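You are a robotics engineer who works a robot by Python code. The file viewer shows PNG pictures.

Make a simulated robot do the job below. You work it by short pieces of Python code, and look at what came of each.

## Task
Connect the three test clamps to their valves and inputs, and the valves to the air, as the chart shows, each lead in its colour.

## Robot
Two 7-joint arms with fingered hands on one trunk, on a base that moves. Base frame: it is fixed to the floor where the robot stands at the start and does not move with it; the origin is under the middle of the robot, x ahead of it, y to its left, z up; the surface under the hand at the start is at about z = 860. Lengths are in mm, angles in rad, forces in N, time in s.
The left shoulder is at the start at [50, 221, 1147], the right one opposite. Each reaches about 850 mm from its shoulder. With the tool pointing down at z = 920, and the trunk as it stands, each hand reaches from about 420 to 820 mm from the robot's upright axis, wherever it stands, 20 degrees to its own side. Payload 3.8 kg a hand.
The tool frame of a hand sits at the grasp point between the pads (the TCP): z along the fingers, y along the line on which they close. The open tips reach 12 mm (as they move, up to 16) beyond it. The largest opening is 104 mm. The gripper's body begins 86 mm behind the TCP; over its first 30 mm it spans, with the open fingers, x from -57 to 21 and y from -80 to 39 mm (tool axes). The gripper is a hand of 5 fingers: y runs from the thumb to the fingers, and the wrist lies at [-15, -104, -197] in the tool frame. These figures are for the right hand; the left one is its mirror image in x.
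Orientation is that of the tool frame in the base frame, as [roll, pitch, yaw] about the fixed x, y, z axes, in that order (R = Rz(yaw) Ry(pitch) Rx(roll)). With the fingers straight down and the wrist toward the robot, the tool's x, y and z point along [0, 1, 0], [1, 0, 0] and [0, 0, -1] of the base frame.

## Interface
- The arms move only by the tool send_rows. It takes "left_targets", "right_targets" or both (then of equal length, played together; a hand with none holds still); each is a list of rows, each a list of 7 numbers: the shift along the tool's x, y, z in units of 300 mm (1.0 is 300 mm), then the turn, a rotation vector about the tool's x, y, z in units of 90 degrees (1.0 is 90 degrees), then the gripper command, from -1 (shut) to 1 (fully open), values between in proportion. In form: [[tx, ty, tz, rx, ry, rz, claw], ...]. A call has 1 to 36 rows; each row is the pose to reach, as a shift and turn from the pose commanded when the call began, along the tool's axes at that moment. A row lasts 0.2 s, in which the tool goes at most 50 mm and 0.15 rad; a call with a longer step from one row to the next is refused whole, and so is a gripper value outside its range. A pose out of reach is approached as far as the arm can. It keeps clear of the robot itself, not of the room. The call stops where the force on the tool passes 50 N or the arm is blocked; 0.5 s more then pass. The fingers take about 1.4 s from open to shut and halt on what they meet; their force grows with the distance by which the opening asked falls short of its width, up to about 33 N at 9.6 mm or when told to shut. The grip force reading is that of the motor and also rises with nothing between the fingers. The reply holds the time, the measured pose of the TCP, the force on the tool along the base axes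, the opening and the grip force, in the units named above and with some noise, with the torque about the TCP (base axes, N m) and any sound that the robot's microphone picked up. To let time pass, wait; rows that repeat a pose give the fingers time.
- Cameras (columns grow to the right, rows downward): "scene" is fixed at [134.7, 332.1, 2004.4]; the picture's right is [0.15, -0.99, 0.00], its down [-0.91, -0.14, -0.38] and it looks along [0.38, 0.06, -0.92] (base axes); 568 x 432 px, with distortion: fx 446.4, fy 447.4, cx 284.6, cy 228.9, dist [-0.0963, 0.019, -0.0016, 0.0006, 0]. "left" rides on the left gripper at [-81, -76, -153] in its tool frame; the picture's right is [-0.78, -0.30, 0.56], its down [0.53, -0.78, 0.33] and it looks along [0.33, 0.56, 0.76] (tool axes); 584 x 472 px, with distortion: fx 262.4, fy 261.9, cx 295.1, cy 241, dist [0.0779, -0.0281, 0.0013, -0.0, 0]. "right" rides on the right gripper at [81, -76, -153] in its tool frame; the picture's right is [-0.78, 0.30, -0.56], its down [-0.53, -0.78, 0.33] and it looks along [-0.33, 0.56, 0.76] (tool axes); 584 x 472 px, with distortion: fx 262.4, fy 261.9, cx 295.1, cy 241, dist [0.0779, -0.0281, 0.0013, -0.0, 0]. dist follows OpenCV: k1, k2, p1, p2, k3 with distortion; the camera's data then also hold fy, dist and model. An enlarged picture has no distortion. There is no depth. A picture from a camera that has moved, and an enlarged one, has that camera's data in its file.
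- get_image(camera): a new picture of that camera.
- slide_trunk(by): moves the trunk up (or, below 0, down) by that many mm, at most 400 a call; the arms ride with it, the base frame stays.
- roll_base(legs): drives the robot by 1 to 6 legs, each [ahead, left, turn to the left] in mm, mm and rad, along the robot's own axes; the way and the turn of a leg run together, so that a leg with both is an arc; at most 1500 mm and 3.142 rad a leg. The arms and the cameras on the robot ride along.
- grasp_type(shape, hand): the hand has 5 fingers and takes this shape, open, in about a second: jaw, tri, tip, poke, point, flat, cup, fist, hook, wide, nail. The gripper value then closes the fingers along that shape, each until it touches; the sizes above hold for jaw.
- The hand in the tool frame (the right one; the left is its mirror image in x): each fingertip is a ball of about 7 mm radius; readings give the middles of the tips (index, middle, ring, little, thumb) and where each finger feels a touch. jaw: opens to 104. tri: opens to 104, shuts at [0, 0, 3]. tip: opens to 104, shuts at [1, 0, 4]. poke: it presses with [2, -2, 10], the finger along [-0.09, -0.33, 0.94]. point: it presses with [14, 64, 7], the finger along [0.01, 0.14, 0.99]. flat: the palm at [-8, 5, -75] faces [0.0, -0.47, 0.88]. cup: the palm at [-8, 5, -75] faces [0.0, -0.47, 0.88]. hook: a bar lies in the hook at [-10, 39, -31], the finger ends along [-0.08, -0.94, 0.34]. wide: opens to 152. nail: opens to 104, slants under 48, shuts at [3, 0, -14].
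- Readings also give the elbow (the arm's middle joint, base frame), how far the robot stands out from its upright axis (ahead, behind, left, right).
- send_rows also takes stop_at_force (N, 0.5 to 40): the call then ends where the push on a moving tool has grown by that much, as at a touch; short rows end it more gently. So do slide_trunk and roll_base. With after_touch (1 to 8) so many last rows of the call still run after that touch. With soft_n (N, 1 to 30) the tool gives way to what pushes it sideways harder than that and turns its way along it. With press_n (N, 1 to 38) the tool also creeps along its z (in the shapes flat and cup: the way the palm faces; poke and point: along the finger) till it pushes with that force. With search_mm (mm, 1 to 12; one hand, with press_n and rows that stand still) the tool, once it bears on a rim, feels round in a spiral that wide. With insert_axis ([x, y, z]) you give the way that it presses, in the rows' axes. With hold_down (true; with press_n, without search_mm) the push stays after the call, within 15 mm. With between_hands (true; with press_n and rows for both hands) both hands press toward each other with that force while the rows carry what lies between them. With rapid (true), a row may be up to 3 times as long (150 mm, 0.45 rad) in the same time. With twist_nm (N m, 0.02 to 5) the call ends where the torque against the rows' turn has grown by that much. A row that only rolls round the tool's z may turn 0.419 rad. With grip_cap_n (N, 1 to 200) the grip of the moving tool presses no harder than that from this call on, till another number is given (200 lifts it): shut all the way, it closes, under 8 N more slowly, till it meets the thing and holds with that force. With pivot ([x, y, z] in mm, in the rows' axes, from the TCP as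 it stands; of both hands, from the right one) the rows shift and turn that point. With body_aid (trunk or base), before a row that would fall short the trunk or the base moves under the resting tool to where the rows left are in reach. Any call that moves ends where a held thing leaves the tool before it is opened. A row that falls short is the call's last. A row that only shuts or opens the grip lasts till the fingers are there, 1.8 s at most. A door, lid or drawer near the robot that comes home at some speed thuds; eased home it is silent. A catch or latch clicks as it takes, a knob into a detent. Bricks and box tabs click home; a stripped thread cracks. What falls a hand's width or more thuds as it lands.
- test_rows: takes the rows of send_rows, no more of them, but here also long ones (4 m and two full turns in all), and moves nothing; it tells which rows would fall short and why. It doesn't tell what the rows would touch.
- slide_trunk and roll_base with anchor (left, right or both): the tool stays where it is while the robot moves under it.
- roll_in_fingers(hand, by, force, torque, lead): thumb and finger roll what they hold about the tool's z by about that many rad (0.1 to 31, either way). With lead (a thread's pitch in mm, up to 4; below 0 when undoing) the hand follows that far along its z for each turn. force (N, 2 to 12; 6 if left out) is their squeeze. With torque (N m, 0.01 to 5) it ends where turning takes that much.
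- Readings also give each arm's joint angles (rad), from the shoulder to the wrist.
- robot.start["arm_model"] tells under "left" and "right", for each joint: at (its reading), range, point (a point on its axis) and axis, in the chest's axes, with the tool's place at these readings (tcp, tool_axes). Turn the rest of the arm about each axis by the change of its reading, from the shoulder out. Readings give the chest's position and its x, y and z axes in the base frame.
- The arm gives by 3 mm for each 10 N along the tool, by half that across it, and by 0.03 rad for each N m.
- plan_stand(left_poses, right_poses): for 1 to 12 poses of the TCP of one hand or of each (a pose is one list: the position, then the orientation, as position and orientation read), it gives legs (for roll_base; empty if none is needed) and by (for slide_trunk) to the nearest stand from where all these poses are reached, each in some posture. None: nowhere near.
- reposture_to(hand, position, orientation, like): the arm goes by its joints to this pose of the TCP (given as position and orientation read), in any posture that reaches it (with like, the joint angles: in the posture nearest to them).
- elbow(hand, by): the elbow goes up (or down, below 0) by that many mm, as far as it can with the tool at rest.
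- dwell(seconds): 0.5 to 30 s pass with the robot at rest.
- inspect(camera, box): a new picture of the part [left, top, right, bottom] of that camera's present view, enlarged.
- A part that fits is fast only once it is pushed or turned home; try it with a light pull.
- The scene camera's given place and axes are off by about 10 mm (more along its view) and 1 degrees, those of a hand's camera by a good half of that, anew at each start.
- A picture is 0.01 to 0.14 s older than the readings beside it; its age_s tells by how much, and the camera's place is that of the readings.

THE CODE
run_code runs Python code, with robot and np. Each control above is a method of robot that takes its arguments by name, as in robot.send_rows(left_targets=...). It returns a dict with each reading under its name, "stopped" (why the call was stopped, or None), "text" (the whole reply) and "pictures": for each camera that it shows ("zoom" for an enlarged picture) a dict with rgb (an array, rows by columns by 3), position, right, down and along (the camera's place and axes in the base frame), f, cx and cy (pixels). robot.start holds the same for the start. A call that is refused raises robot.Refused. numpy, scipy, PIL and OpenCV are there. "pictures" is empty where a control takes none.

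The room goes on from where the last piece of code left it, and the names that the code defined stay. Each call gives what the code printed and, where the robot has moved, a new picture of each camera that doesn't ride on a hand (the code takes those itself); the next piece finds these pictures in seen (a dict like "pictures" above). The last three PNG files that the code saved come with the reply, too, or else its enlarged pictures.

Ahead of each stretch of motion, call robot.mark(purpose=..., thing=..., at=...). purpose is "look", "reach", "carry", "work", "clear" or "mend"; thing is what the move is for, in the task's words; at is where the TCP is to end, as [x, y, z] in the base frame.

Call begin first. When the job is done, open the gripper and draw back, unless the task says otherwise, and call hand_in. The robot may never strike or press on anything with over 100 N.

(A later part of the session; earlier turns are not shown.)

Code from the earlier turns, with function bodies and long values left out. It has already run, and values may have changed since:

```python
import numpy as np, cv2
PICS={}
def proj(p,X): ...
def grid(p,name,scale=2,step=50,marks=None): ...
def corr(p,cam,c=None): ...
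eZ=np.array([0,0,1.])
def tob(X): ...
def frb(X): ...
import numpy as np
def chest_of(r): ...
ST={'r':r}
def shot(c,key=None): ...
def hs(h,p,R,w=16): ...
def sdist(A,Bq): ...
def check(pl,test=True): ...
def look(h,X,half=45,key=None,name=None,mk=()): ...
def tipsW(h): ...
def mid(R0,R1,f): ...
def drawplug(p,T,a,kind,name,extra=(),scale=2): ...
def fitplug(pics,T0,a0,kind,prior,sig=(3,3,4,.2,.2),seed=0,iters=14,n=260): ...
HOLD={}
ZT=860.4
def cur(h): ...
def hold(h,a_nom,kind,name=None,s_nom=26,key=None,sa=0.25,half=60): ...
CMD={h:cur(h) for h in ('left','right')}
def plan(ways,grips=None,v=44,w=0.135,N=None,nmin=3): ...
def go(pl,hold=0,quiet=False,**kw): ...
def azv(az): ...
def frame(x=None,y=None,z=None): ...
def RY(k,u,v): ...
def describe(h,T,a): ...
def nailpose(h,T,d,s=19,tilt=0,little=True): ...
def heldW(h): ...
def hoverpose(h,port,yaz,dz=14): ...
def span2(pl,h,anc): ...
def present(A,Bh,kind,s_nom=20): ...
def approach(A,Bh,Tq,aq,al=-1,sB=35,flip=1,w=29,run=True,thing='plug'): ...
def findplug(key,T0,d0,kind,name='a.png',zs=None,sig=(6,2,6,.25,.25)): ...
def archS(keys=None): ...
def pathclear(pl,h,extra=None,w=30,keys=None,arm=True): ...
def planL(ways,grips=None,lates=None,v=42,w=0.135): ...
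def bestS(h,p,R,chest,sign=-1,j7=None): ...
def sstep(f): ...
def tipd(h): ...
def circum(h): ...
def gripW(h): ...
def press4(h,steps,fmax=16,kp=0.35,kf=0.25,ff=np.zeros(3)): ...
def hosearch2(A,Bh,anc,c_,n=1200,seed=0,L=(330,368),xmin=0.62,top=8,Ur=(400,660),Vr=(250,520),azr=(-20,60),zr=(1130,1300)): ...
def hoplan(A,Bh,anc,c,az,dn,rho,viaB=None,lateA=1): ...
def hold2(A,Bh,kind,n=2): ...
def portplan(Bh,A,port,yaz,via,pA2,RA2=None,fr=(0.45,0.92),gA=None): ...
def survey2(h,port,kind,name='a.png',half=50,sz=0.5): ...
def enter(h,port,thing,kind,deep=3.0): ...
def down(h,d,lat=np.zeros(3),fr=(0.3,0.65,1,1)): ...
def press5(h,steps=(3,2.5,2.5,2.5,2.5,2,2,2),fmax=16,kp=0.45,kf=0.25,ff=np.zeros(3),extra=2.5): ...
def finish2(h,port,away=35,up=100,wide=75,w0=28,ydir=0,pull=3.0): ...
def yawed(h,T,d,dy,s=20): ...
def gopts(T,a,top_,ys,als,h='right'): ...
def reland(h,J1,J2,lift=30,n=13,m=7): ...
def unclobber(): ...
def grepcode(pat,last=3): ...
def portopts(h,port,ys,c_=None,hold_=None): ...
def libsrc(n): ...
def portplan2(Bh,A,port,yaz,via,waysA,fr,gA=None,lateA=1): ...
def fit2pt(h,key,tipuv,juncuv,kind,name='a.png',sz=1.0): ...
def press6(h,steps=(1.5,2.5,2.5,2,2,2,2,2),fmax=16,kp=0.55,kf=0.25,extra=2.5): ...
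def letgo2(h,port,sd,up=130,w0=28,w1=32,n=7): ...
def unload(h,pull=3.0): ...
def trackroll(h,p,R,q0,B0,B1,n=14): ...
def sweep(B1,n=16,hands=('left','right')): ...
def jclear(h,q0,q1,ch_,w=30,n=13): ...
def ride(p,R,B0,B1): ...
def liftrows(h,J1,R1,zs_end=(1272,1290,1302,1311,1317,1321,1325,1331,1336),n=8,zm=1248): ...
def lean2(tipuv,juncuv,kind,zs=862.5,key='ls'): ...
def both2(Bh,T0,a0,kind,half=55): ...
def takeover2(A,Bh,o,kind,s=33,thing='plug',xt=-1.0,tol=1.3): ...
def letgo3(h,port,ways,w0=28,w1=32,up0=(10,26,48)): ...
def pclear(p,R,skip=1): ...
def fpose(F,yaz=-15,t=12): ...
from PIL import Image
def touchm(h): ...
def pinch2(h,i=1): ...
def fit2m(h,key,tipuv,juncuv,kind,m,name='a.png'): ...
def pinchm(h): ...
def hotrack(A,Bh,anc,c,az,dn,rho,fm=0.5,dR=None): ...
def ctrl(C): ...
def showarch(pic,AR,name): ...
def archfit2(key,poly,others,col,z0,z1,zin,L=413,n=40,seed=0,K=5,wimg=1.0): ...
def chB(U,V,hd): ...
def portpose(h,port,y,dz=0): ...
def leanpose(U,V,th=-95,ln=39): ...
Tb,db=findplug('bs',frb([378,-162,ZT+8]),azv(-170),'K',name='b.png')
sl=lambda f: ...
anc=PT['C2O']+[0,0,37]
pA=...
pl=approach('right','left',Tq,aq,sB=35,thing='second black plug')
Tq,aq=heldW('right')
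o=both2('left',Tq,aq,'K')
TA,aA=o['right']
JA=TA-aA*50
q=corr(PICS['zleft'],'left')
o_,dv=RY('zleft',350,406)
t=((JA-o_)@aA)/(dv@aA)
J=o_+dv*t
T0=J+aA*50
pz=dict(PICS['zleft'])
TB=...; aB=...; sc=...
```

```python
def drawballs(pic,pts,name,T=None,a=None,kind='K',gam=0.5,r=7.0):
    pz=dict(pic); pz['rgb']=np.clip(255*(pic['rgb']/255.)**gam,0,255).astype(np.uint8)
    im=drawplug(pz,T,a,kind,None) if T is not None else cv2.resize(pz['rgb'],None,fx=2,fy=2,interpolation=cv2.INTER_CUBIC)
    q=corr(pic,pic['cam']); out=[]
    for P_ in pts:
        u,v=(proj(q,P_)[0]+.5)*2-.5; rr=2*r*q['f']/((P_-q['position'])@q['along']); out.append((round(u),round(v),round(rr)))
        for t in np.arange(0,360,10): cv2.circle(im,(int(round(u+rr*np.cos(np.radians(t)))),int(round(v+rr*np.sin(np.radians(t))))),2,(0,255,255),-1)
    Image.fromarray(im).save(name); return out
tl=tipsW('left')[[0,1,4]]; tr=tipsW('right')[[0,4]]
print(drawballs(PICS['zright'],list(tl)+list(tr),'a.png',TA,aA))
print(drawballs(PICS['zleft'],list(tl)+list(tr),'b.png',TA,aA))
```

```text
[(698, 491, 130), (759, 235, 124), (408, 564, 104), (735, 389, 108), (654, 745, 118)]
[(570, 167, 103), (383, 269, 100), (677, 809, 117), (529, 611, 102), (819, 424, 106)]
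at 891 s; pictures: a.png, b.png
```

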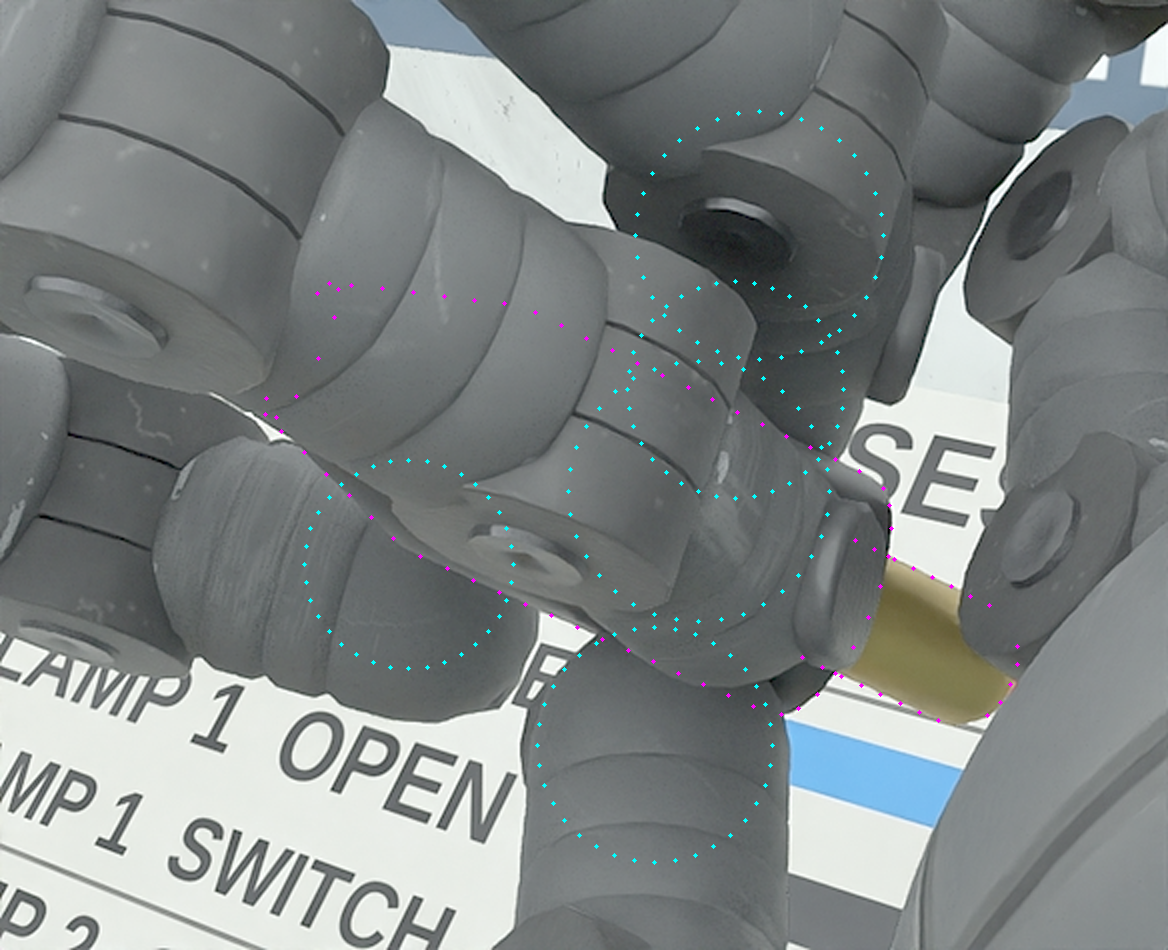

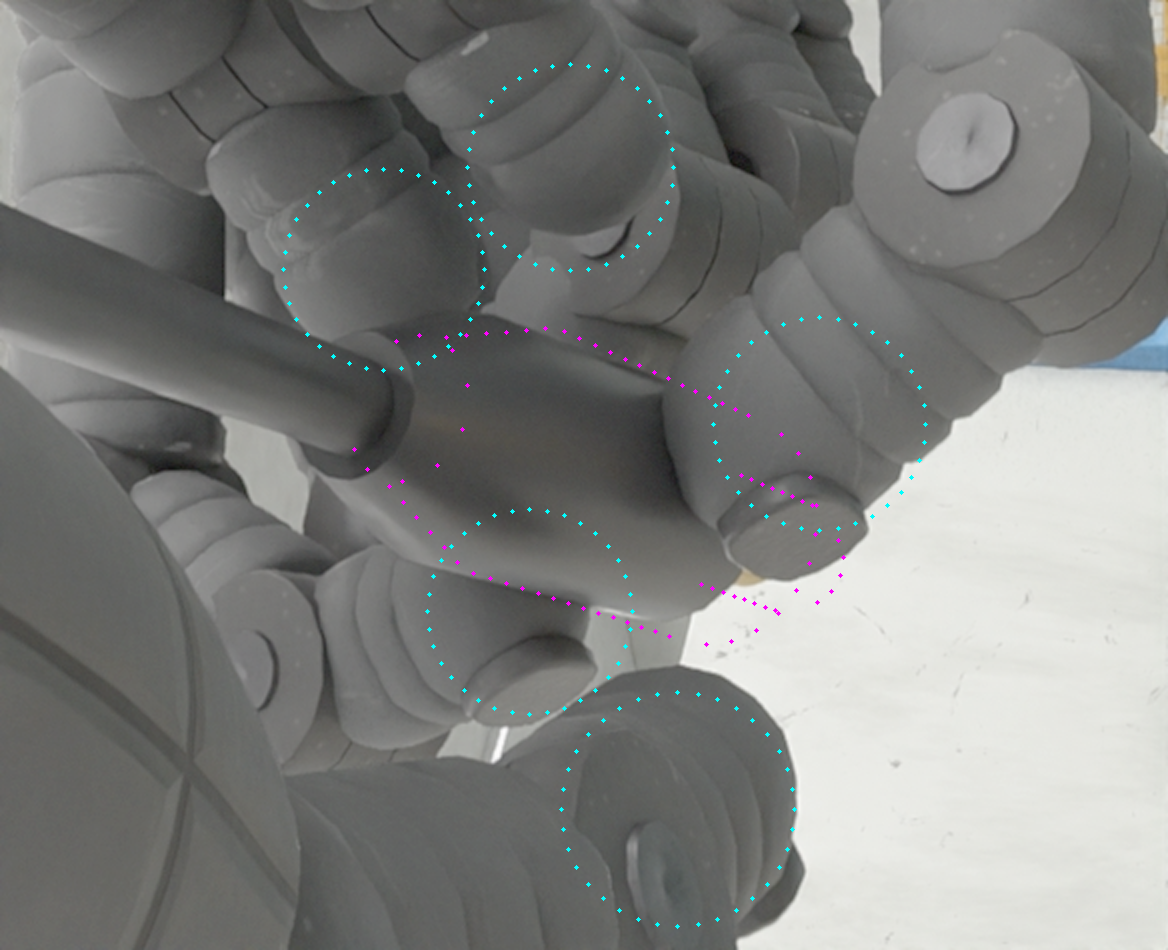

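```python
def jac(pic,P_):
    q=corr(pic,pic['cam']); return np.stack([(proj(q,P_+e)[0]-proj(q,P_)[0])*2 for e in np.eye(3)],1)
def reloff(dR,dL,Pa,Pb,A='right',Bh='left'):
    """dR: px shift of B's fingers in A's picture; dL: px shift of the plug against B's own fingers in B's picture. returns plug shift against B"""
    M_=np.r_[-jac(PICS['z'+A],Pa),jac(PICS['z'+Bh],Pb)]; y=np.r_[dR,dL]; x=np.linalg.lstsq(M_,y,rcond=None)[0]; print('shift',(cur(Bh)[1].T@x).round(1),'res',(M_@x-y).round(0)); return x
dl=reloff((27,57),(-55,16),(tl[0]+tl[2])/2,TA-aA*35)
describe('left',TA+dl,aA)
```

```text
shift [ 2.7 -0.3 -2.7] res [-0. -0. -0.  0.]
left tip(tool) [ 3.6  0.1 33.1] alpha -1.5 ay -0.9 s 29.5 off [ 2.3  1.1 -0. ] tip(bench) [ 555.    79.6 1221.7] tilt 71.8
at 891 s; pictures: none, as the robot has not moved
```

```python
o={'left':(TA+dl,aA),'right':(TA+dl,aA)}
ok=takeover2('right','left',o,'K',thing='second black plug',xt=-0.3,s=33); print(ok)
```

```text
corr [ 1.9  0.2 -3.5]
["left joints allow a turn about the tool's z of: [2.094, -1.571]"]
err [ 0.1  0.2 -0.2] 0.004 t 892.2 None [] left [ 525.8   99.4 1231.9] F [0.0, 0.0, -0.6] w 30.4 g 0.2 tips [-7.0, 20.5, 4.4] [0.2, -22.0, 3.5] touch []
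   moved [-1.8  2.8  1.5]
moved tool [ 0.9 -0.9 -3.4]
t 893.9 None [] left [ 525.9   99.1 1232.1] F [-0.7, -0.4, 0.1] w 9.4 g 12.3 tips [-8.7, 11.1, 3.2] [-1.4, -10.6, 2.2] touch [[-6.2, 7.0, 3.9], [5.6, 6.5, 6.8], [-0.7, -5.9, 2.3]]
t 893.9 None [] right [ 548.3  102.5 1218.7] F [0.4, 0.9, -1.2] w 10.0 g 12.0 tips [4.4, 10.6, -13.9] [3.7, -13.8, -15.6] touch [[3.7, 6.0, -14.9], [3.9, -9.2, -16.0]]
[-0.1  1.9  3. ]
t 895.6 None [] right [ 548.4  102.1 1219.1] F [-1.2, -0.6, -0.1] w 29.8 g 0.0 tips [2.6, 22.8, -14.5] [2.8, -23.0, -14.8] touch []
t 895.6 None [] left [ 525.8   99.3 1231.8] F [-1.6, -0.4, 0.2] w 9.3 g 12.2 tips [-8.7, 11.1, 3.2] [-1.4, -10.6, 2.2] touch [[-5.4, 7.8, 3.8], [6.0, 6.9, 5.2], [-1.3, -5.6, 1.5]]
left tip(tool) [ 2.8  0.9 36.5] alpha -1.5 ay -0.8 s 33.7 off [ 2.2  1.5 -0. ] tip(bench) [ 555.    79.6 1221.7] tilt 71.8
score 48 left tip(tool) [-1.1 -0.9 39. ] alpha -1.0 ay -4.2 s 36.1 off [-1.4  1.8  0.2] tip(bench) [ 555.7   78.9 1216.8] tilt 69.9
score 51 left tip(tool) [-0.9 -1.4 39.1] alpha -1.4 ay -5.1 s 36.1 off [-1.4  1.9  0.2] tip(bench) [ 556.1   79.3 1216.7] tilt 69.8
(array([0.1, 2. , 3.2]), np.float64(12.665041974049851)) [11.6 14.3 12.4]
True
at 896 s; pictures: scene, a.png, b.png
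```

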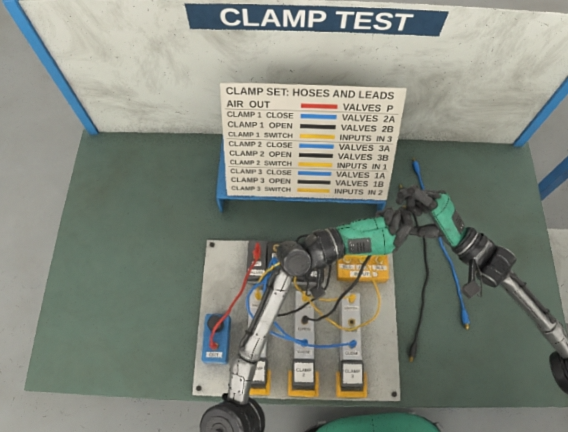

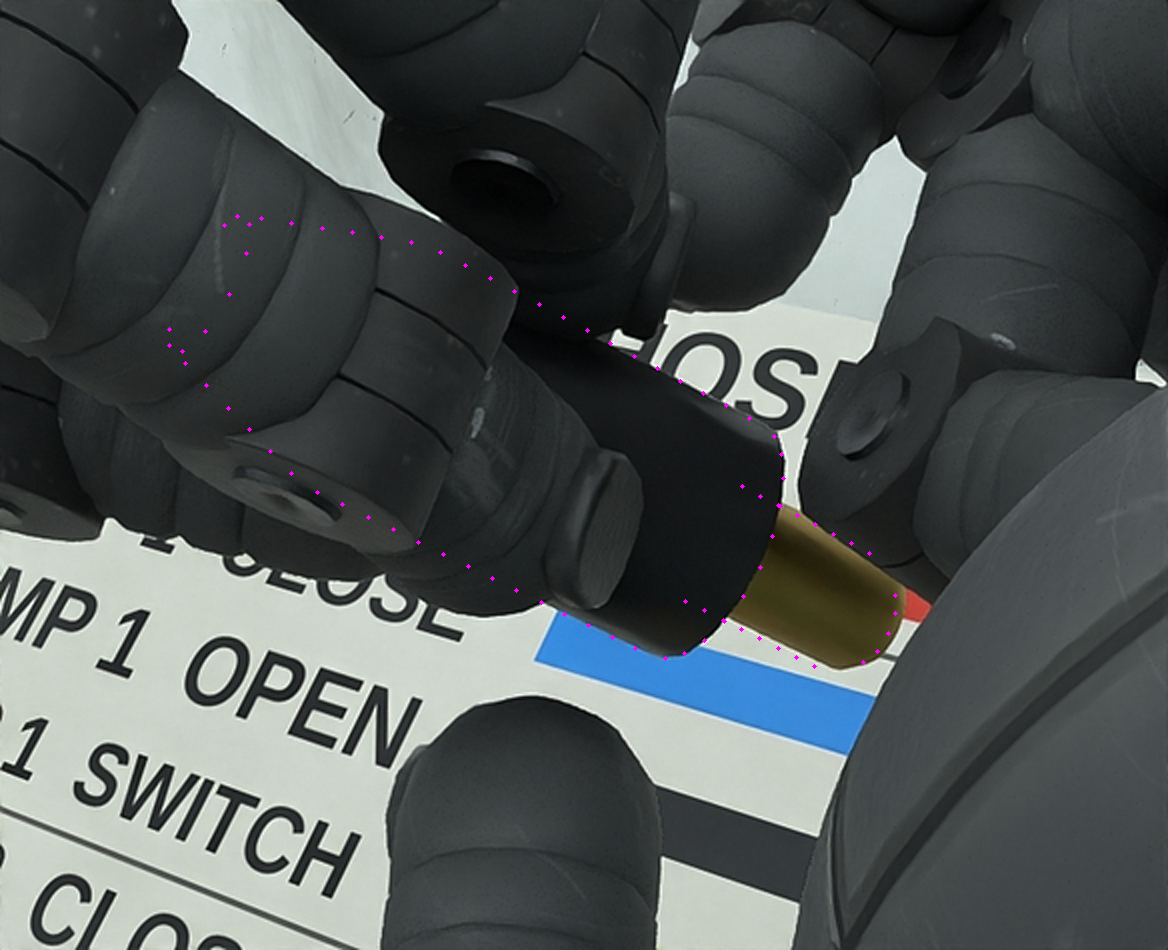

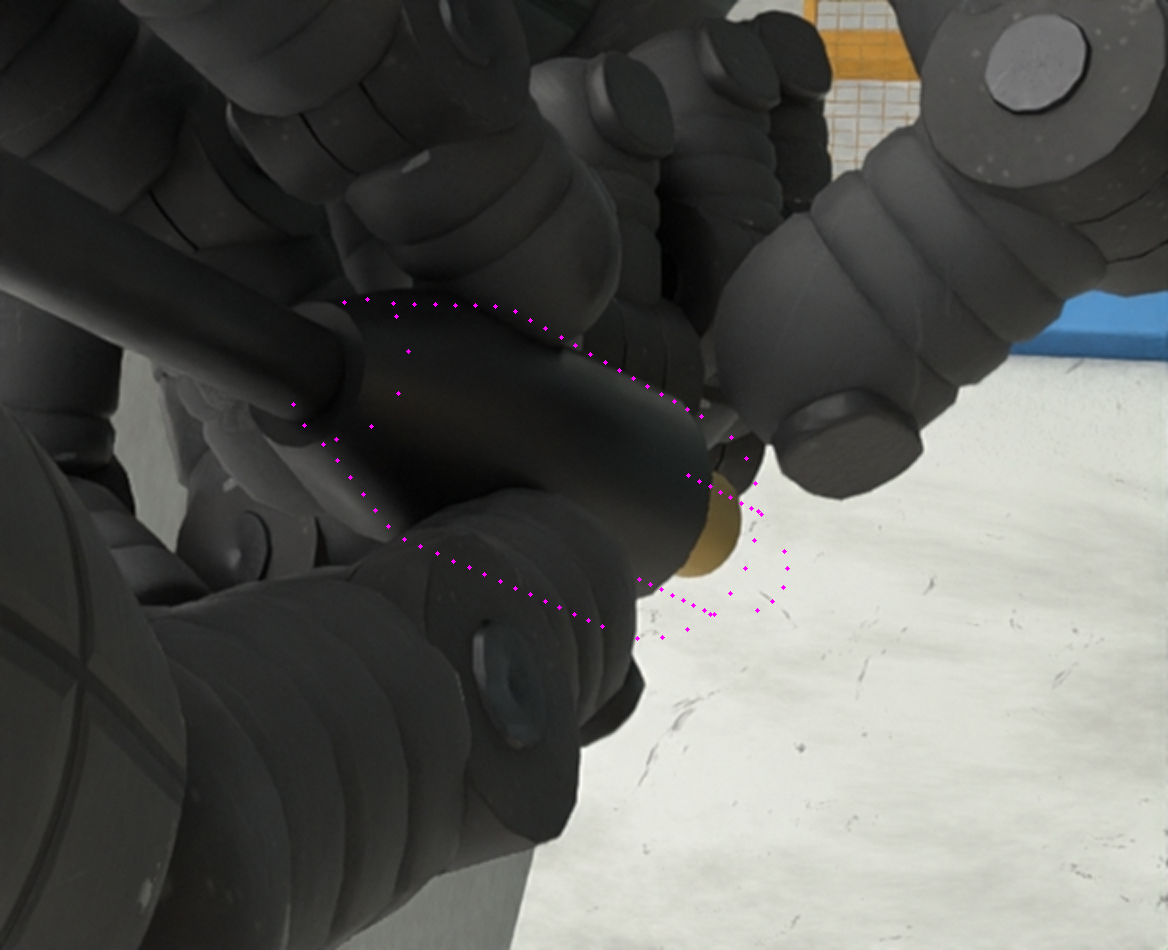

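```python
HOLD['left']=(np.array([1.5,0.9,36.5]),HOLD['left'][1]); T,a=fit2pt('left','zleft',(693,520),(305,374),'K',name='b.png')
ch=chest_of(ST['r'])
pkB,RkB=nailpose('right',Tb,db,20,0); print('BRn',bestS('right',pkB,RkB,ch),tob(pkB),tob(RkB[:,1]*100))
z=look('scene',frb([330,-25,868]),22,'ks'); Tk,dk=findplug('ks',frb([298,-22,ZT+8]),azv(170),'K',name='a.png')
pkK,RkK=nailpose('right',Tk,dk,20,0); print('KVn',bestS('right',pkK,RkK,ch))
for B_ in [(-62,-45,0.1),(-120,-45,0.1),(-150,-20,-0.1),(-150,20,-0.2),(-115,-20,0),(-180,40,0),(-150,100,0),(-150,150,0),(-100,150,0.1),(-200,0,0)]:
    print(B_,bestS('right',pkB,RkB,chB(*B_))[0],bestS('right',pkK,RkK,chB(*B_))[0])
```

```text
left tip(tool) [ 0.9  3.1 36.5] alpha -1.8 ay 0.4 s 33.6 off [ 0.2  3.  -0. ] tip(bench) [ 553.2   77.4 1221.1] tilt 72.7
axis [ 77.6 -55.6 -29.8] tipd [11.9 12.3 13.5] res [ 0.  -0.7 -2.5 -0.2]
BRn (0.13, array([ 1.7,  0.5, -2. ,  1.8,  1.4, -1.8,  2.9])) [ 397.  -160.5  853.6] [  8.1 -99.7   0. ]
plug [295.4  -8.  868.6] az 163 score 45
KVn (0.13, array([ 1.7,  0.1, -1.9,  1.5,  1.8, -1.8, -2.9]))
(-62, -45, 0.1) 0.14 0.12
(-120, -45, 0.1) 0.29 -1.0
(-150, -20, -0.1) 0.38 0.08
(-150, 20, -0.2) 0.41 0.12
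(-115, -20, 0) 0.35 0.03
(-180, 40, 0) 0.43 0.14
(-150, 100, 0) 0.41 0.06
(-150, 150, 0) 0.44 0.07
(-100, 150, 0.1) 0.37 -1.0
(-200, 0, 0) 0.41 0.19
at 896 s; pictures: b.png, a.png
```

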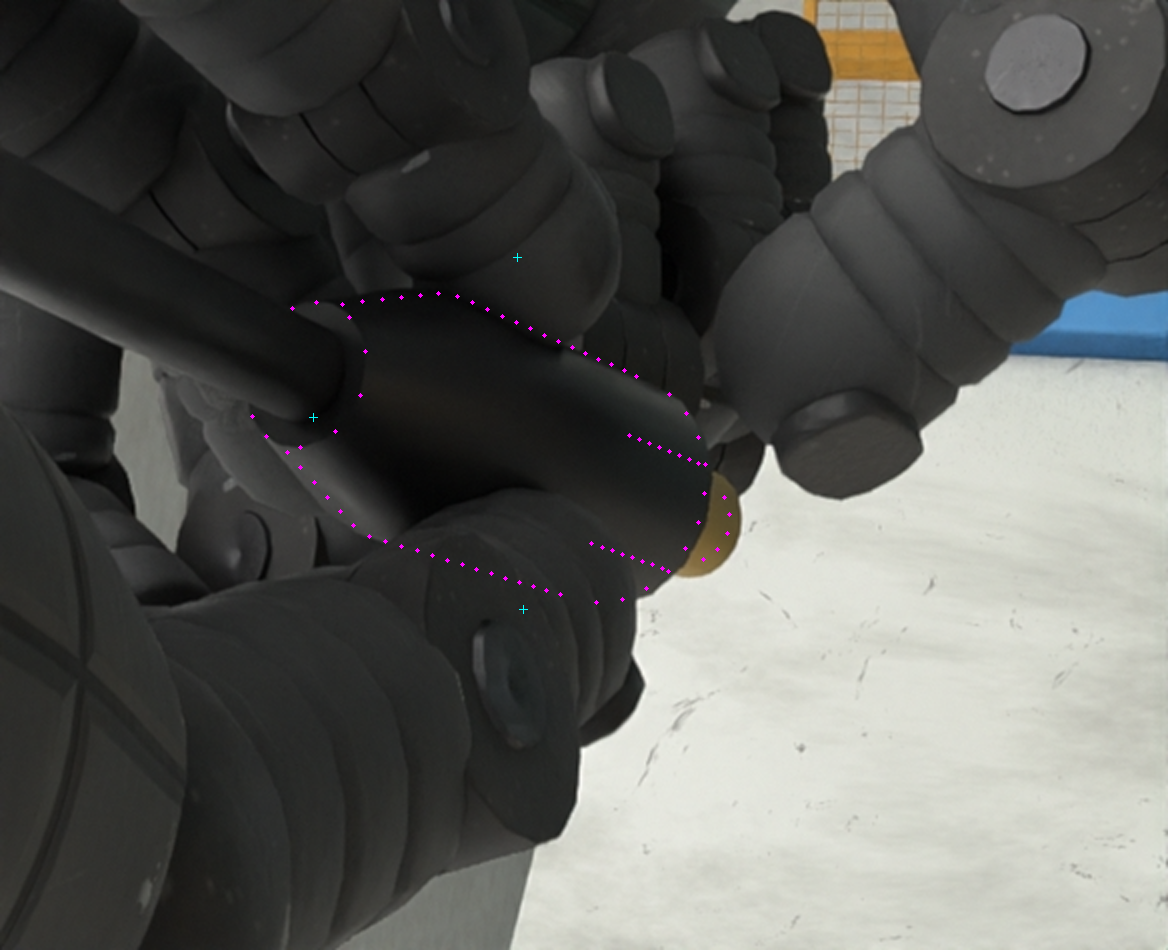

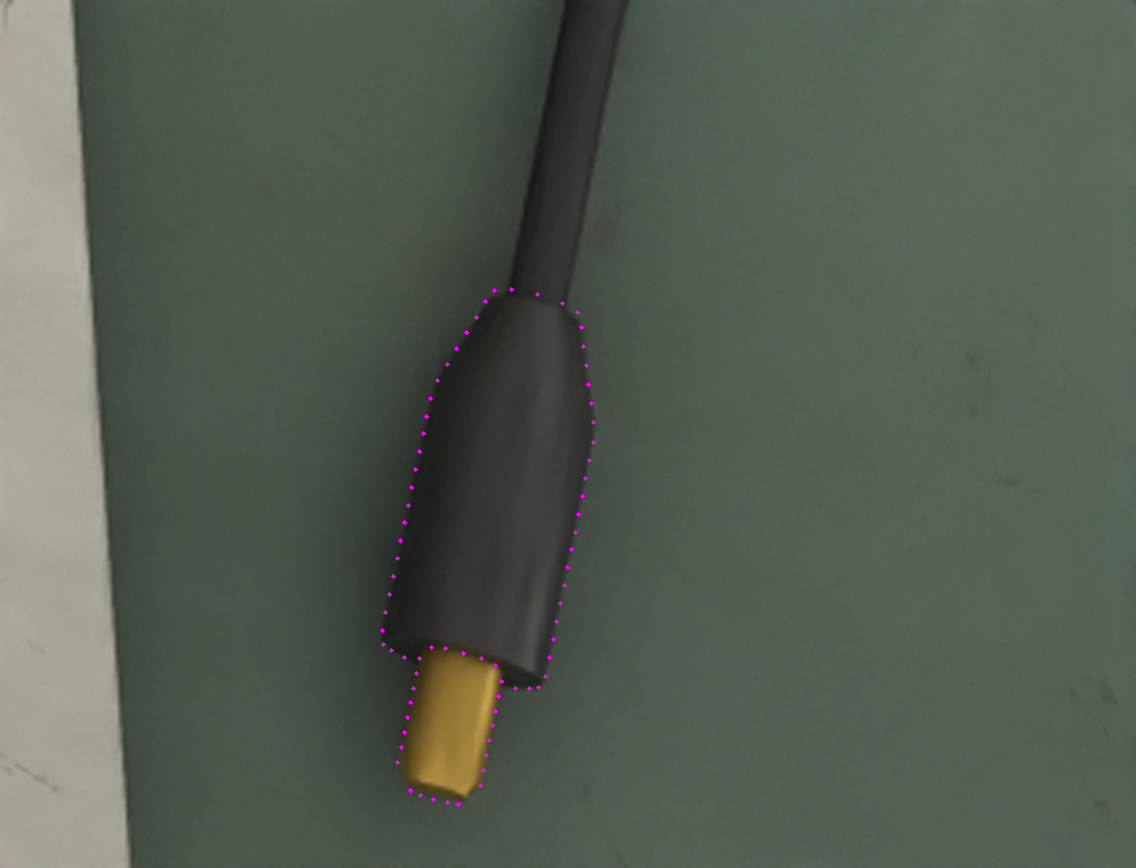

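```python
T,a=fit2pt('left','zleft',(699,526),(305,374),'K',name=None) if False else heldW('left')
RRr=frame(z=-eZ,y=azv(-55)); pRr=frb([450,-230,1080]); print(bestS('right',pRr,RRr,ch))
pA_,RA_=CMD['right']; waysA=[(frb([520,-70,1200]),mid(RA_,RRr,0.4)),(pRr,RRr)]
pB_,RB_=CMD['left']; aw=heldW('left')[1]; pH,RH=hoverpose('left','3B',-48)
wB=[(pB_-aw*20,RB_),(pB_-aw*40,RB_),(frb([535,185,1215]),mid(RB_,RH,0.4)),(frb([598,232,1135]),mid(RB_,RH,0.9)),(frb([612,242,1065]),RH),(frb([610,242,1015]),RH)]
pl=planL({'left':wB,'right':[(pA_-RA_[:,2]*40,RA_)]+waysA},None,{'right':1},v=40); check(pl); print(span2(pl,'left',anc)); pathclear(pl,'left',None,16,arm=True)
Tt,at=HOLD['left']; o_=[]
for p_,R_,q_,S_ in zip(pl['left'][0],pl['left'][1].as_matrix(),pl['right'][0],pl['right'][1].as_matrix()):
    P_=np.array([np.r_[p_+R_@(Tt-at*k),r_] for k,r_ in ((3,4),(18,8),(28,8))]); HA=hs('right',q_,S_,30); o_.append((round(sdist(hs('left',p_,R_,16),HA)),round(sdist(P_,HA))))
print(o_[:8])
```

```text
(0.35, array([ 2.5,  0.7, -2.2,  1.9,  1.5, -1.7,  2. ]))
left N 24 clear 23 (82.5, 'riser', [8.5, 15.0, 3.0]) track ('noik', 19) None
right N 24 clear 0 (99.0, 'table', [2.0, 22.0, -14.0]) track (0.67, 0.32, 120) [2.49, 0.75, -2.21, 1.93, 1.52, -1.66, 2.05]
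arm-arm 0 14
left hand would fall short: row 20, 21 (row 20: the arm is stretched; short by 18.0 mm and 0.035 rad; another posture of the arm reaches the last pose; with body_aid the robot looks for a place from which the rows are in reach)
left fingertips at the last pose, as now bent (base frame): [[580.0, 299.0, 1011.0], [591.0, 314.0, 1010.0], [592.0, 336.0, 1079.0], [600.0, 345.0, 1085.0], [569.0, 319.0, 1013.0]]
right fingertips at the last pose, as now bent (base frame): [[489.0, -187.0, 1095.0], [463.0, -175.0, 1129.0], [449.0, -183.0, 1137.0], [441.0, -190.0, 1143.0], [459.0, -153.0, 1096.0]]
[343, 338, 330, 326, 323, 320, 318, 317, 315, 312, 310, 308, 307, 305, 302, 299, 295, 290, 281, 271, 260, 248, 242, 240]
[[161, 99, 0.98, 109], [161, 99, 0.93, 112], [160, 99, 0.91, 113], [160, 99, 0.93, 120], [166, 99, 0.95, 122], [173, 99, 0.97, 132], [180, 99, 1.0, 143], [186, 99, 1.03, 154], [181, 99, 1.07, 166], [175, 99, 1.05, 167], [170, 99, 1.0, 167], [165, 99, 0.94, 177], [160, 99, 0.87, 177], [154, 99, 0.79, 161], [148, 99, 0.69, 154], [139, 99, 0.58, 151], [128, 99, 0.45, 148], [113, 99, 0.28, 220], [91, 99, 0.03, 198], [70, 99, -1.0], [48, 99, -1.0], [28, 92, -1.0], [20, 85, -0.07, 129], [16, 82, -0.02, 126]]
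[(14, 7), (30, 12), (49, 32), (62, 57), (86, 86), (113, 117), (137, 144), (155, 168)]
at 896 s; pictures: scene
```

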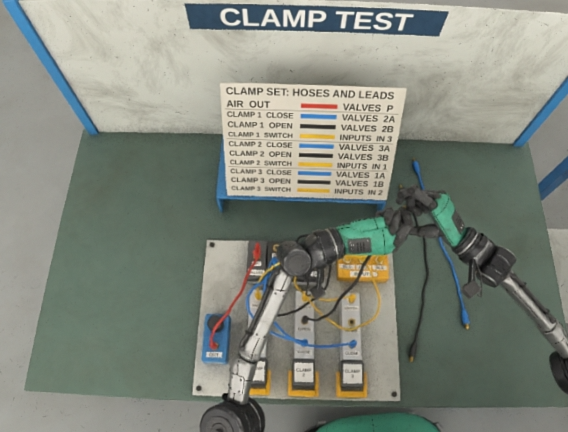

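```python
pH,RH=hoverpose('left','3B',-40); R1=hoverpose('left','3B',-22)[1]
portopts('left','3B',[-20,-30,-40,-50],ch,HOLD['left'])
wB=[(pB_-aw*20,RB_),(pB_-aw*40,RB_),(frb([530,185,1215]),mid(RB_,R1,0.4)),(frb([590,232,1135]),mid(RB_,R1,0.9)),(frb([606,240,1065]),R1),(frb([606,240,1015]),R1)]
pl=planL({'left':wB,'right':[(pA_-RA_[:,2]*40,RA_)]+waysA},None,{'right':1},v=40); check(pl); print(span2(pl,'left',anc)); pathclear(pl,'left',None,16,arm=True)
print('tip',[round(sdist(np.r_[(p_+R_@HOLD['left'][0]),4][None],archS())) for p_,R_ in zip(pl['left'][0],pl['left'][1].as_matrix())])
```

```text
3B -20 [(0.94, {'B1': 10, 'K1': 3, 'Y2': -3, 'Y3': 3}, 85, (47.1, 'valves')), (0.93, {'B1': -1, 'K1': -3, 'Y2': -11, 'Y3': -7}, 70, (20.1, 'valves'))]
3B -30 [(0.84, {'B1': 11, 'K1': 6, 'Y2': 1, 'Y3': 7}, 75, (47.1, 'valves')), (0.84, {'B1': 1, 'K1': -4, 'Y2': -6, 'Y3': -1}, 59, (20.1, 'valves'))]
3B -40 [(0.73, {'B1': 14, 'K1': 7, 'Y2': 5, 'Y3': 13}, 66, (47.1, 'valves')), (0.72, {'B1': 5, 'K1': -1, 'Y2': 0, 'Y3': 6}, 52, (20.1, 'valves'))]
3B -50 [(0.58, {'B1': 18, 'K1': 9, 'Y2': 12, 'Y3': 19}, 63, (47.1, 'valves')), (0.58, {'B1': 10, 'K1': 3, 'Y2': 7, 'Y3': 13}, 48, (20.1, 'valves'))]
left N 24 clear 23 (84.9, 'riser', [8.5, 15.0, 3.0]) track (0.41, 0.43, 60) [1.47, 0.54, -0.97, 0.97, 1.27, -1.23, -0.18]
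right N 24 clear 0 (99.0, 'table', [2.0, 22.0, -14.0]) track (0.67, 0.32, 120) [2.49, 0.75, -2.21, 1.93, 1.52, -1.66, 2.05]
arm-arm 0 15
every row is in reach
left fingertips at the last pose, as now bent (base frame): [[582.0, 299.0, 1011.0], [585.0, 317.0, 1010.0], [576.0, 338.0, 1079.0], [580.0, 349.0, 1084.0], [563.0, 312.0, 1013.0]]
right fingertips at the last pose, as now bent (base frame): [[489.0, -187.0, 1095.0], [463.0, -175.0, 1129.0], [449.0, -183.0, 1137.0], [441.0, -190.0, 1143.0], [459.0, -153.0, 1096.0]]
[343, 337, 329, 324, 321, 319, 317, 315, 313, 310, 308, 306, 304, 301, 299, 296, 292, 287, 280, 270, 258, 245, 239, 237]
[[161, 99, 0.98, 109], [162, 99, 0.92, 112], [159, 99, 0.9, 113], [162, 99, 0.89, 112], [167, 99, 0.89, 114], [173, 99, 0.88, 116], [179, 99, 0.88, 119], [185, 99, 0.88, 125], [180, 99, 0.89, 127], [175, 99, 0.91, 134], [169, 99, 0.94, 143], [164, 99, 0.98, 152], [159, 99, 1.02, 161], [153, 99, 1.05, 171], [147, 99, 1.04, 179], [140, 99, 0.97, 177], [132, 99, 0.89, 174], [118, 99, 0.8, 162], [100, 99, 0.7, 150], [74, 99, 0.61, 134], [48, 99, 0.57, 119], [24, 99, 0.6, 105], [13, 89, 0.62, 99], [9, 85, 0.62, 97]]
tip [217, 220, 217, 210, 204, 196, 189, 182, 175, 167, 160, 153, 146, 140, 133, 122, 110, 96, 78, 56, 39, 36, 42, 45]
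at 896 s; pictures: scene
```

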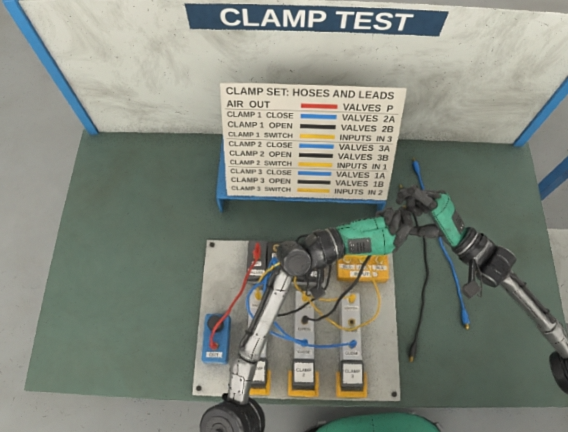

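```python
robot.mark(purpose='carry',thing='second black plug to VALVES 3B',at=[float(x) for x in pH])
go(pl,hold=1); print(np.round(ST['r']['right_joint angles'],2),ST['r']['left_fingertips'])
z=look('scene',frb([490,200,980]),90,'s1'); grid(z,'a.png'); grid(shot('left','l'),'b.png')
```

```text
["left joints allow a turn about the tool's z of: [0.524, -1.745]", "right joints allow a turn about the tool's z of: [1.396, -4.538]"]
err [0.8 1.5 0.9] 0.003 t 901.1 None [] left [ 605.2  237.4 1014.2] F [-0.6, 0.4, -0.1] w 3.8 g 12.7 tips [-8.6, 12.0, 4.2] [-2.7, -9.5, 3.5] touch [[-5.8, 9.2, 5.0], [6.2, 3.7, 4.9], [-2.6, -4.6, 3.4]]
err [ 1.7 -2.7 -0.8] 0.004 t 901.1 None [] right [ 449.1 -227.6 1081.8] F [-0.5, 0.3, -0.2] w 29.9 g 0.1 tips [2.6, 22.8, -14.5] [2.8, -23.0, -14.8] touch []
[ 1.9  0.9 -1.5  1.9  1.2 -2.   2. ] [[-8.6, 12.0, 4.2], [9.4, 6.4, 4.0], [24.4, -4.1, -65.1], [36.9, -4.7, -70.7], [-2.7, -9.5, 3.5]]
at 902 s; pictures: scene, a.png, b.png
```

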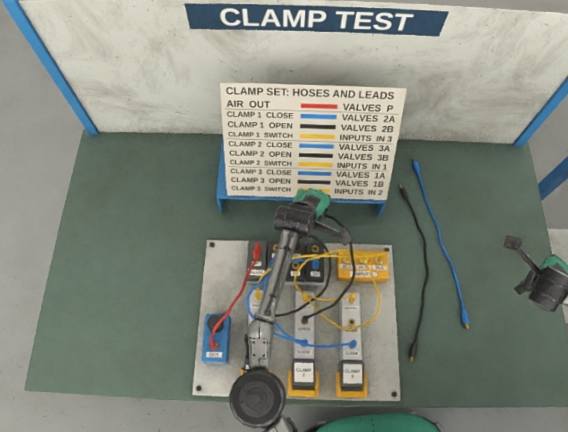

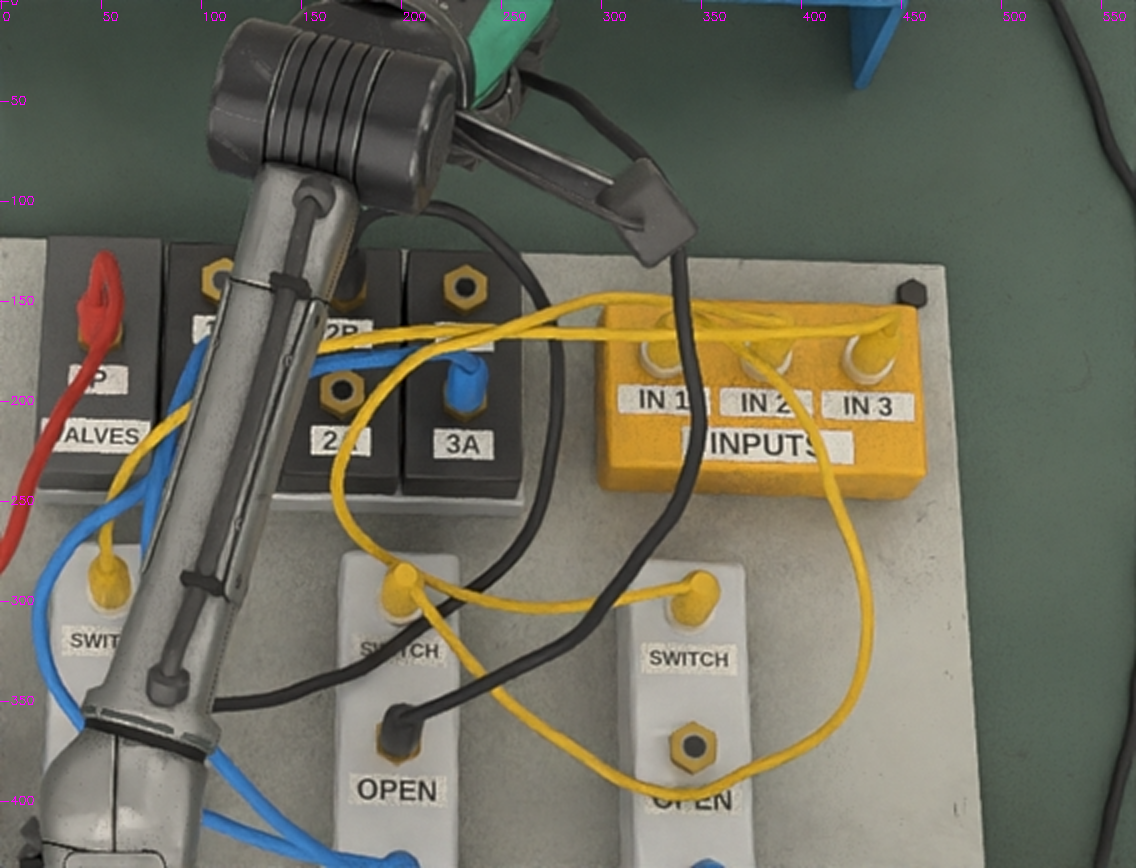

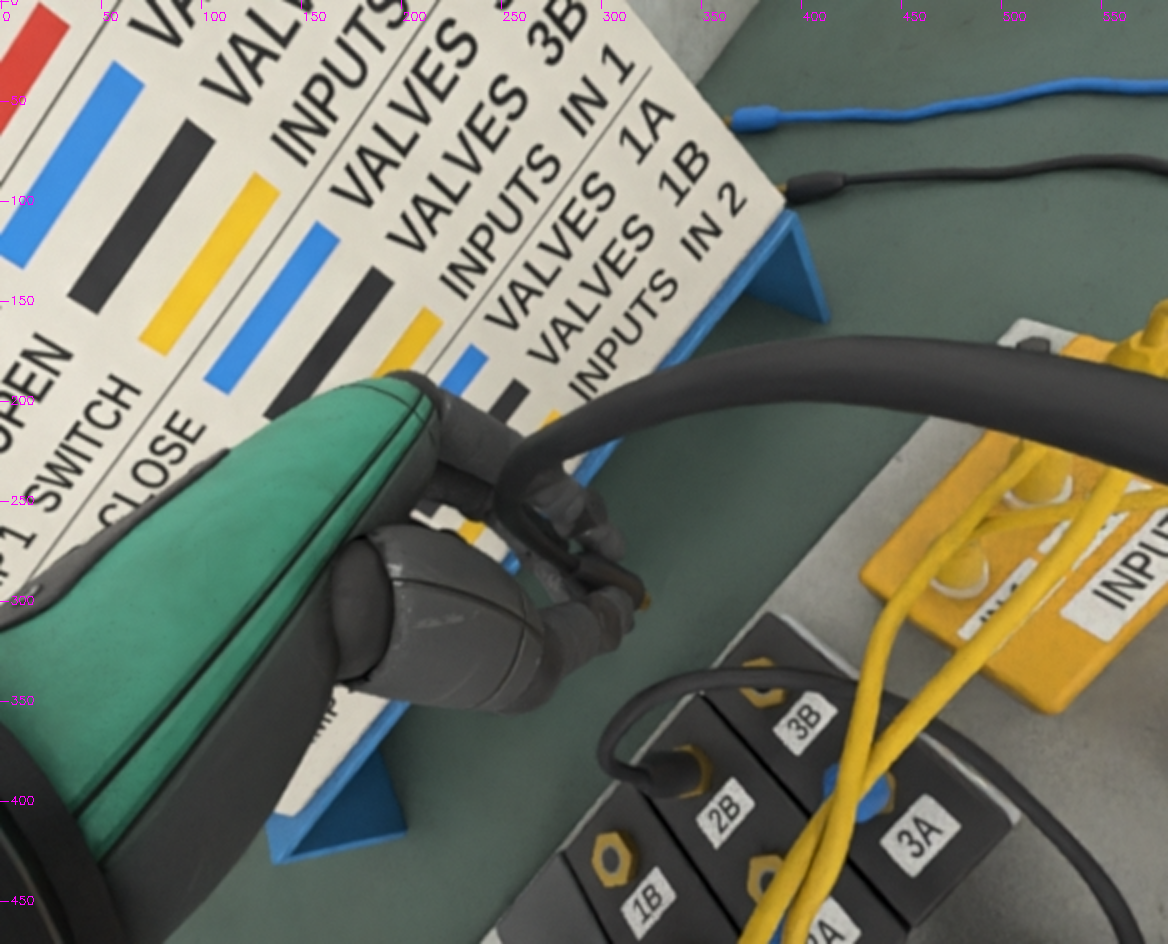

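```python
pl=plan({'left':[(frb([603,240,995]),mid(R1,RH,0.25)),(frb([586,238,981]),mid(R1,RH,0.7)),(pH,RH)]},v=22); check(pl,False)
go(pl,hold=1); print(ST['r']['left_fingertips'])
T,a,X=survey2('left','3B','K'); print(circum('left'),tipd('left'))
grid(shot('left','l'),'b.png')
```

```text
left N 6 clear 5 (47.2, 'valves', [8.5, 15.0, 3.0]) track (0.05, 0.92, 87) [1.66, 0.71, -1.52, 1.07, 1.87, -1.04, -0.53]
arm-arm 0 277
["left joints allow a turn about the tool's z of: [0.524, -2.443]"]
err [ 0.7  1.  -0.3] 0.006 t 903.3 None [] left [567.2 236.2 976.8] F [0.7, 0.4, 0.3] w 2.3 g 13.2 tips [-8.8, 12.8, 4.5] [-4.5, -9.7, 2.7] touch [[-7.5, 10.4, 5.3], [4.9, 4.4, 7.5], [-4.4, -5.4, 3.4]]
[[-8.8, 12.8, 4.5], [9.3, 5.6, 3.5], [24.4, -4.1, -65.1], [36.9, -4.7, -70.7], [-4.5, -9.7, 2.7]]
score 21 left tip(tool) [-3.6  0.4 36.7] alpha 2.8 ay -7.2 s 33.0 off [0.1 4.7 0.6] tip(bench) [562.5 232.2 940.4] tilt 9.1
  socket shift [ 0.8 -0.6  0.2]  tip-hole [-6.7 -2.3 14.1]  axis [-15.7   1.8 -98.7] hole px [705.  524.1]
(array([-2.5,  2.3,  3.6]), np.float64(12.21661490750492)) [10.7 11.3 14.4]
at 904 s; pictures: scene, a.png, b.png
```

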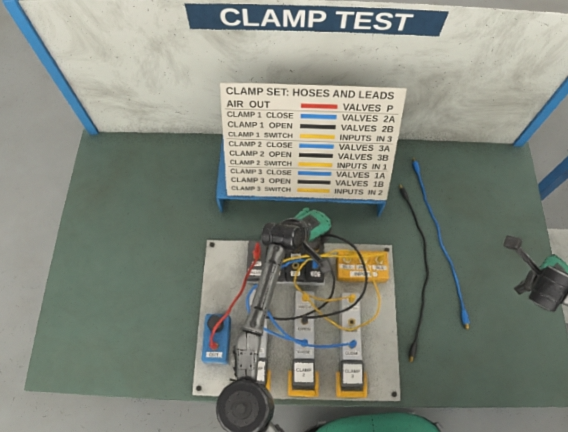

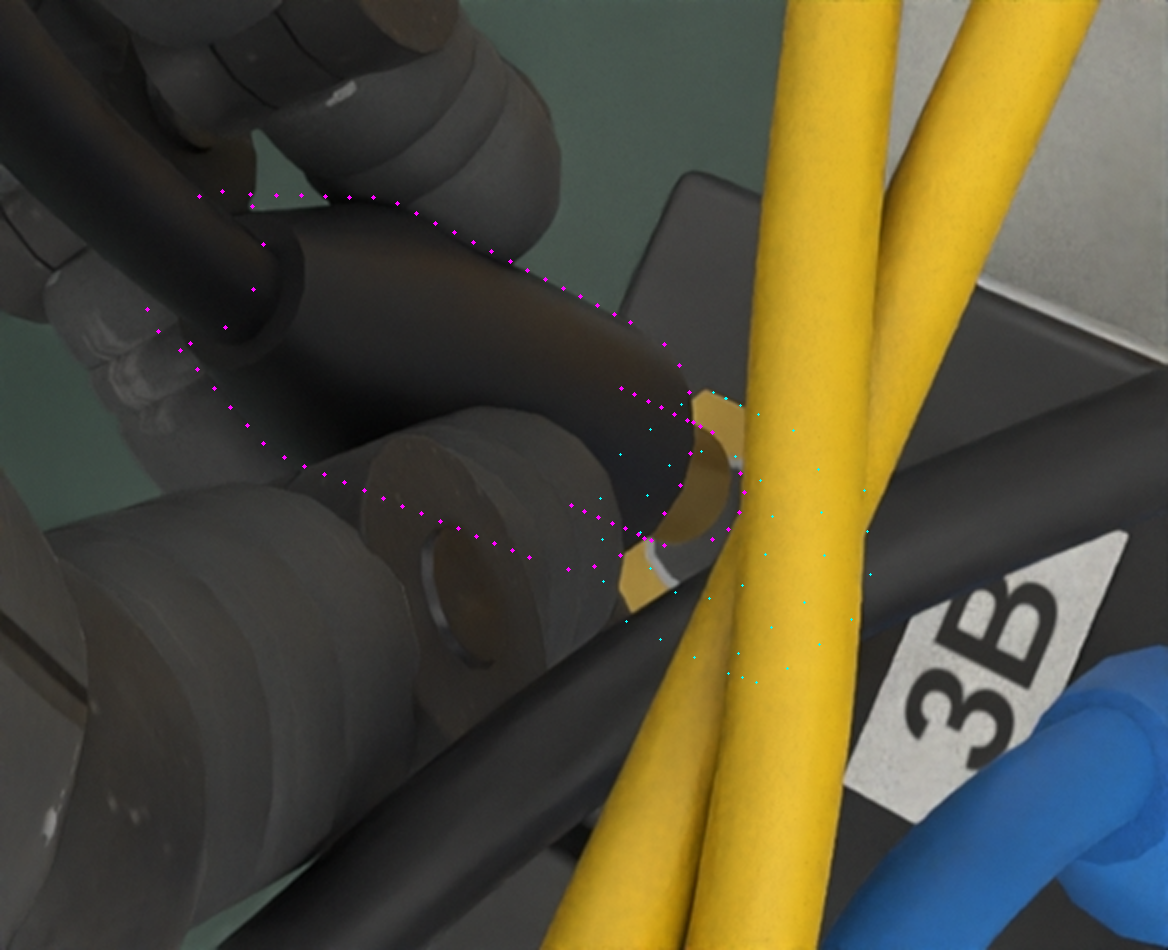

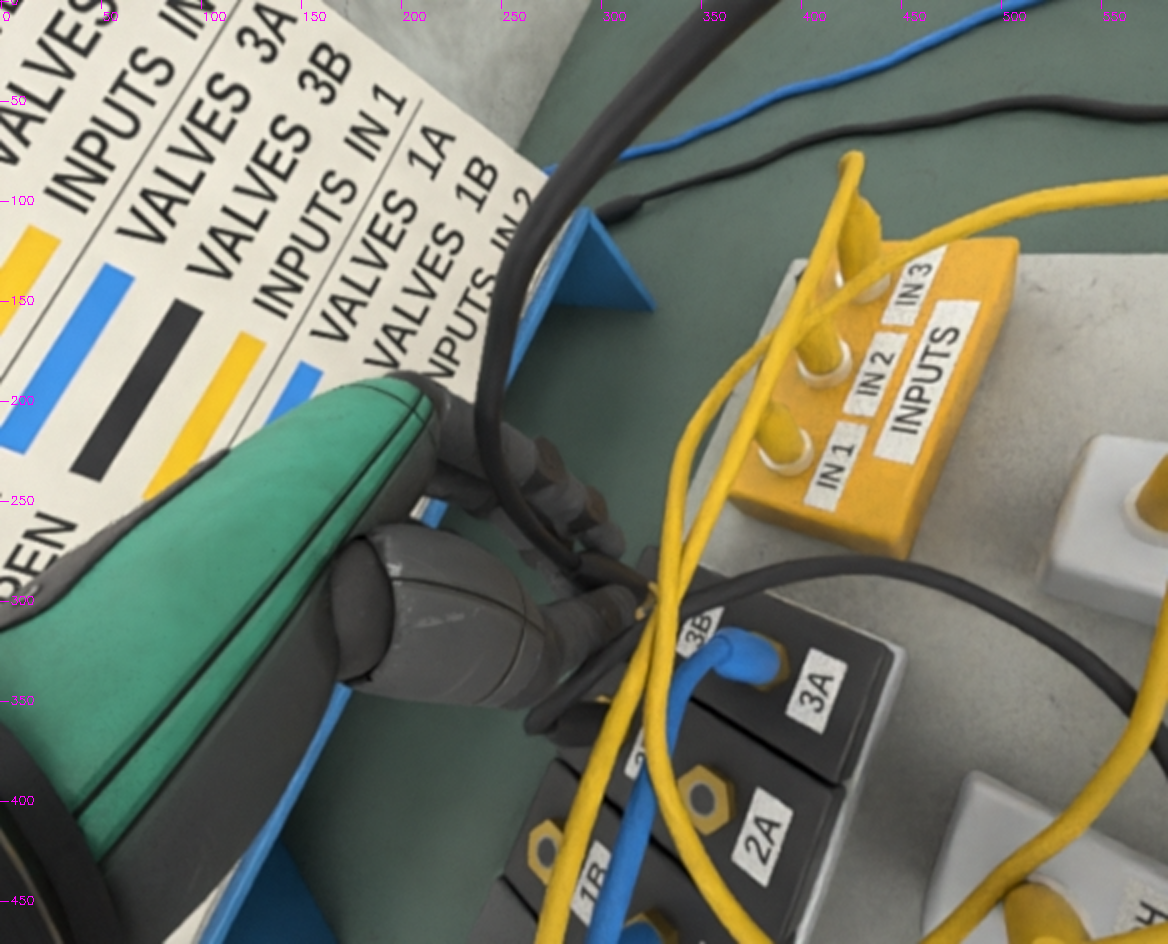

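```python
T,a=fit2pt('left','last_left',(684,487),(243,290),'K',name='a.png',sz=1.5)
print(tob(X),tob(T-X))
zs=look('scene',X+[0,0,15],14,'ls'); drawplug(zs,T,a,'K','b.png',[X])
zr=look('right',X+[0,0,15],25,'lr'); drawplug(zr,T,a,'K','c.png',[X])
```

```text
left tip(tool) [-2.8  1.4 35.9] alpha -1.2 ay -2.3 s 32.5 off [-1.3  2.9  0.1] tip(bench) [563.9 232.3 941.1] tilt 2.8
axis [ -4.7   1.7 -99.9] tipd [11.5 13.1 12.4] res [ 0.  -2.2 -1.7 -0.6]
[569.2 234.5 926.3] [-5.3 -2.3 14.8]
at 904 s; pictures: a.png, b.png, c.png
```

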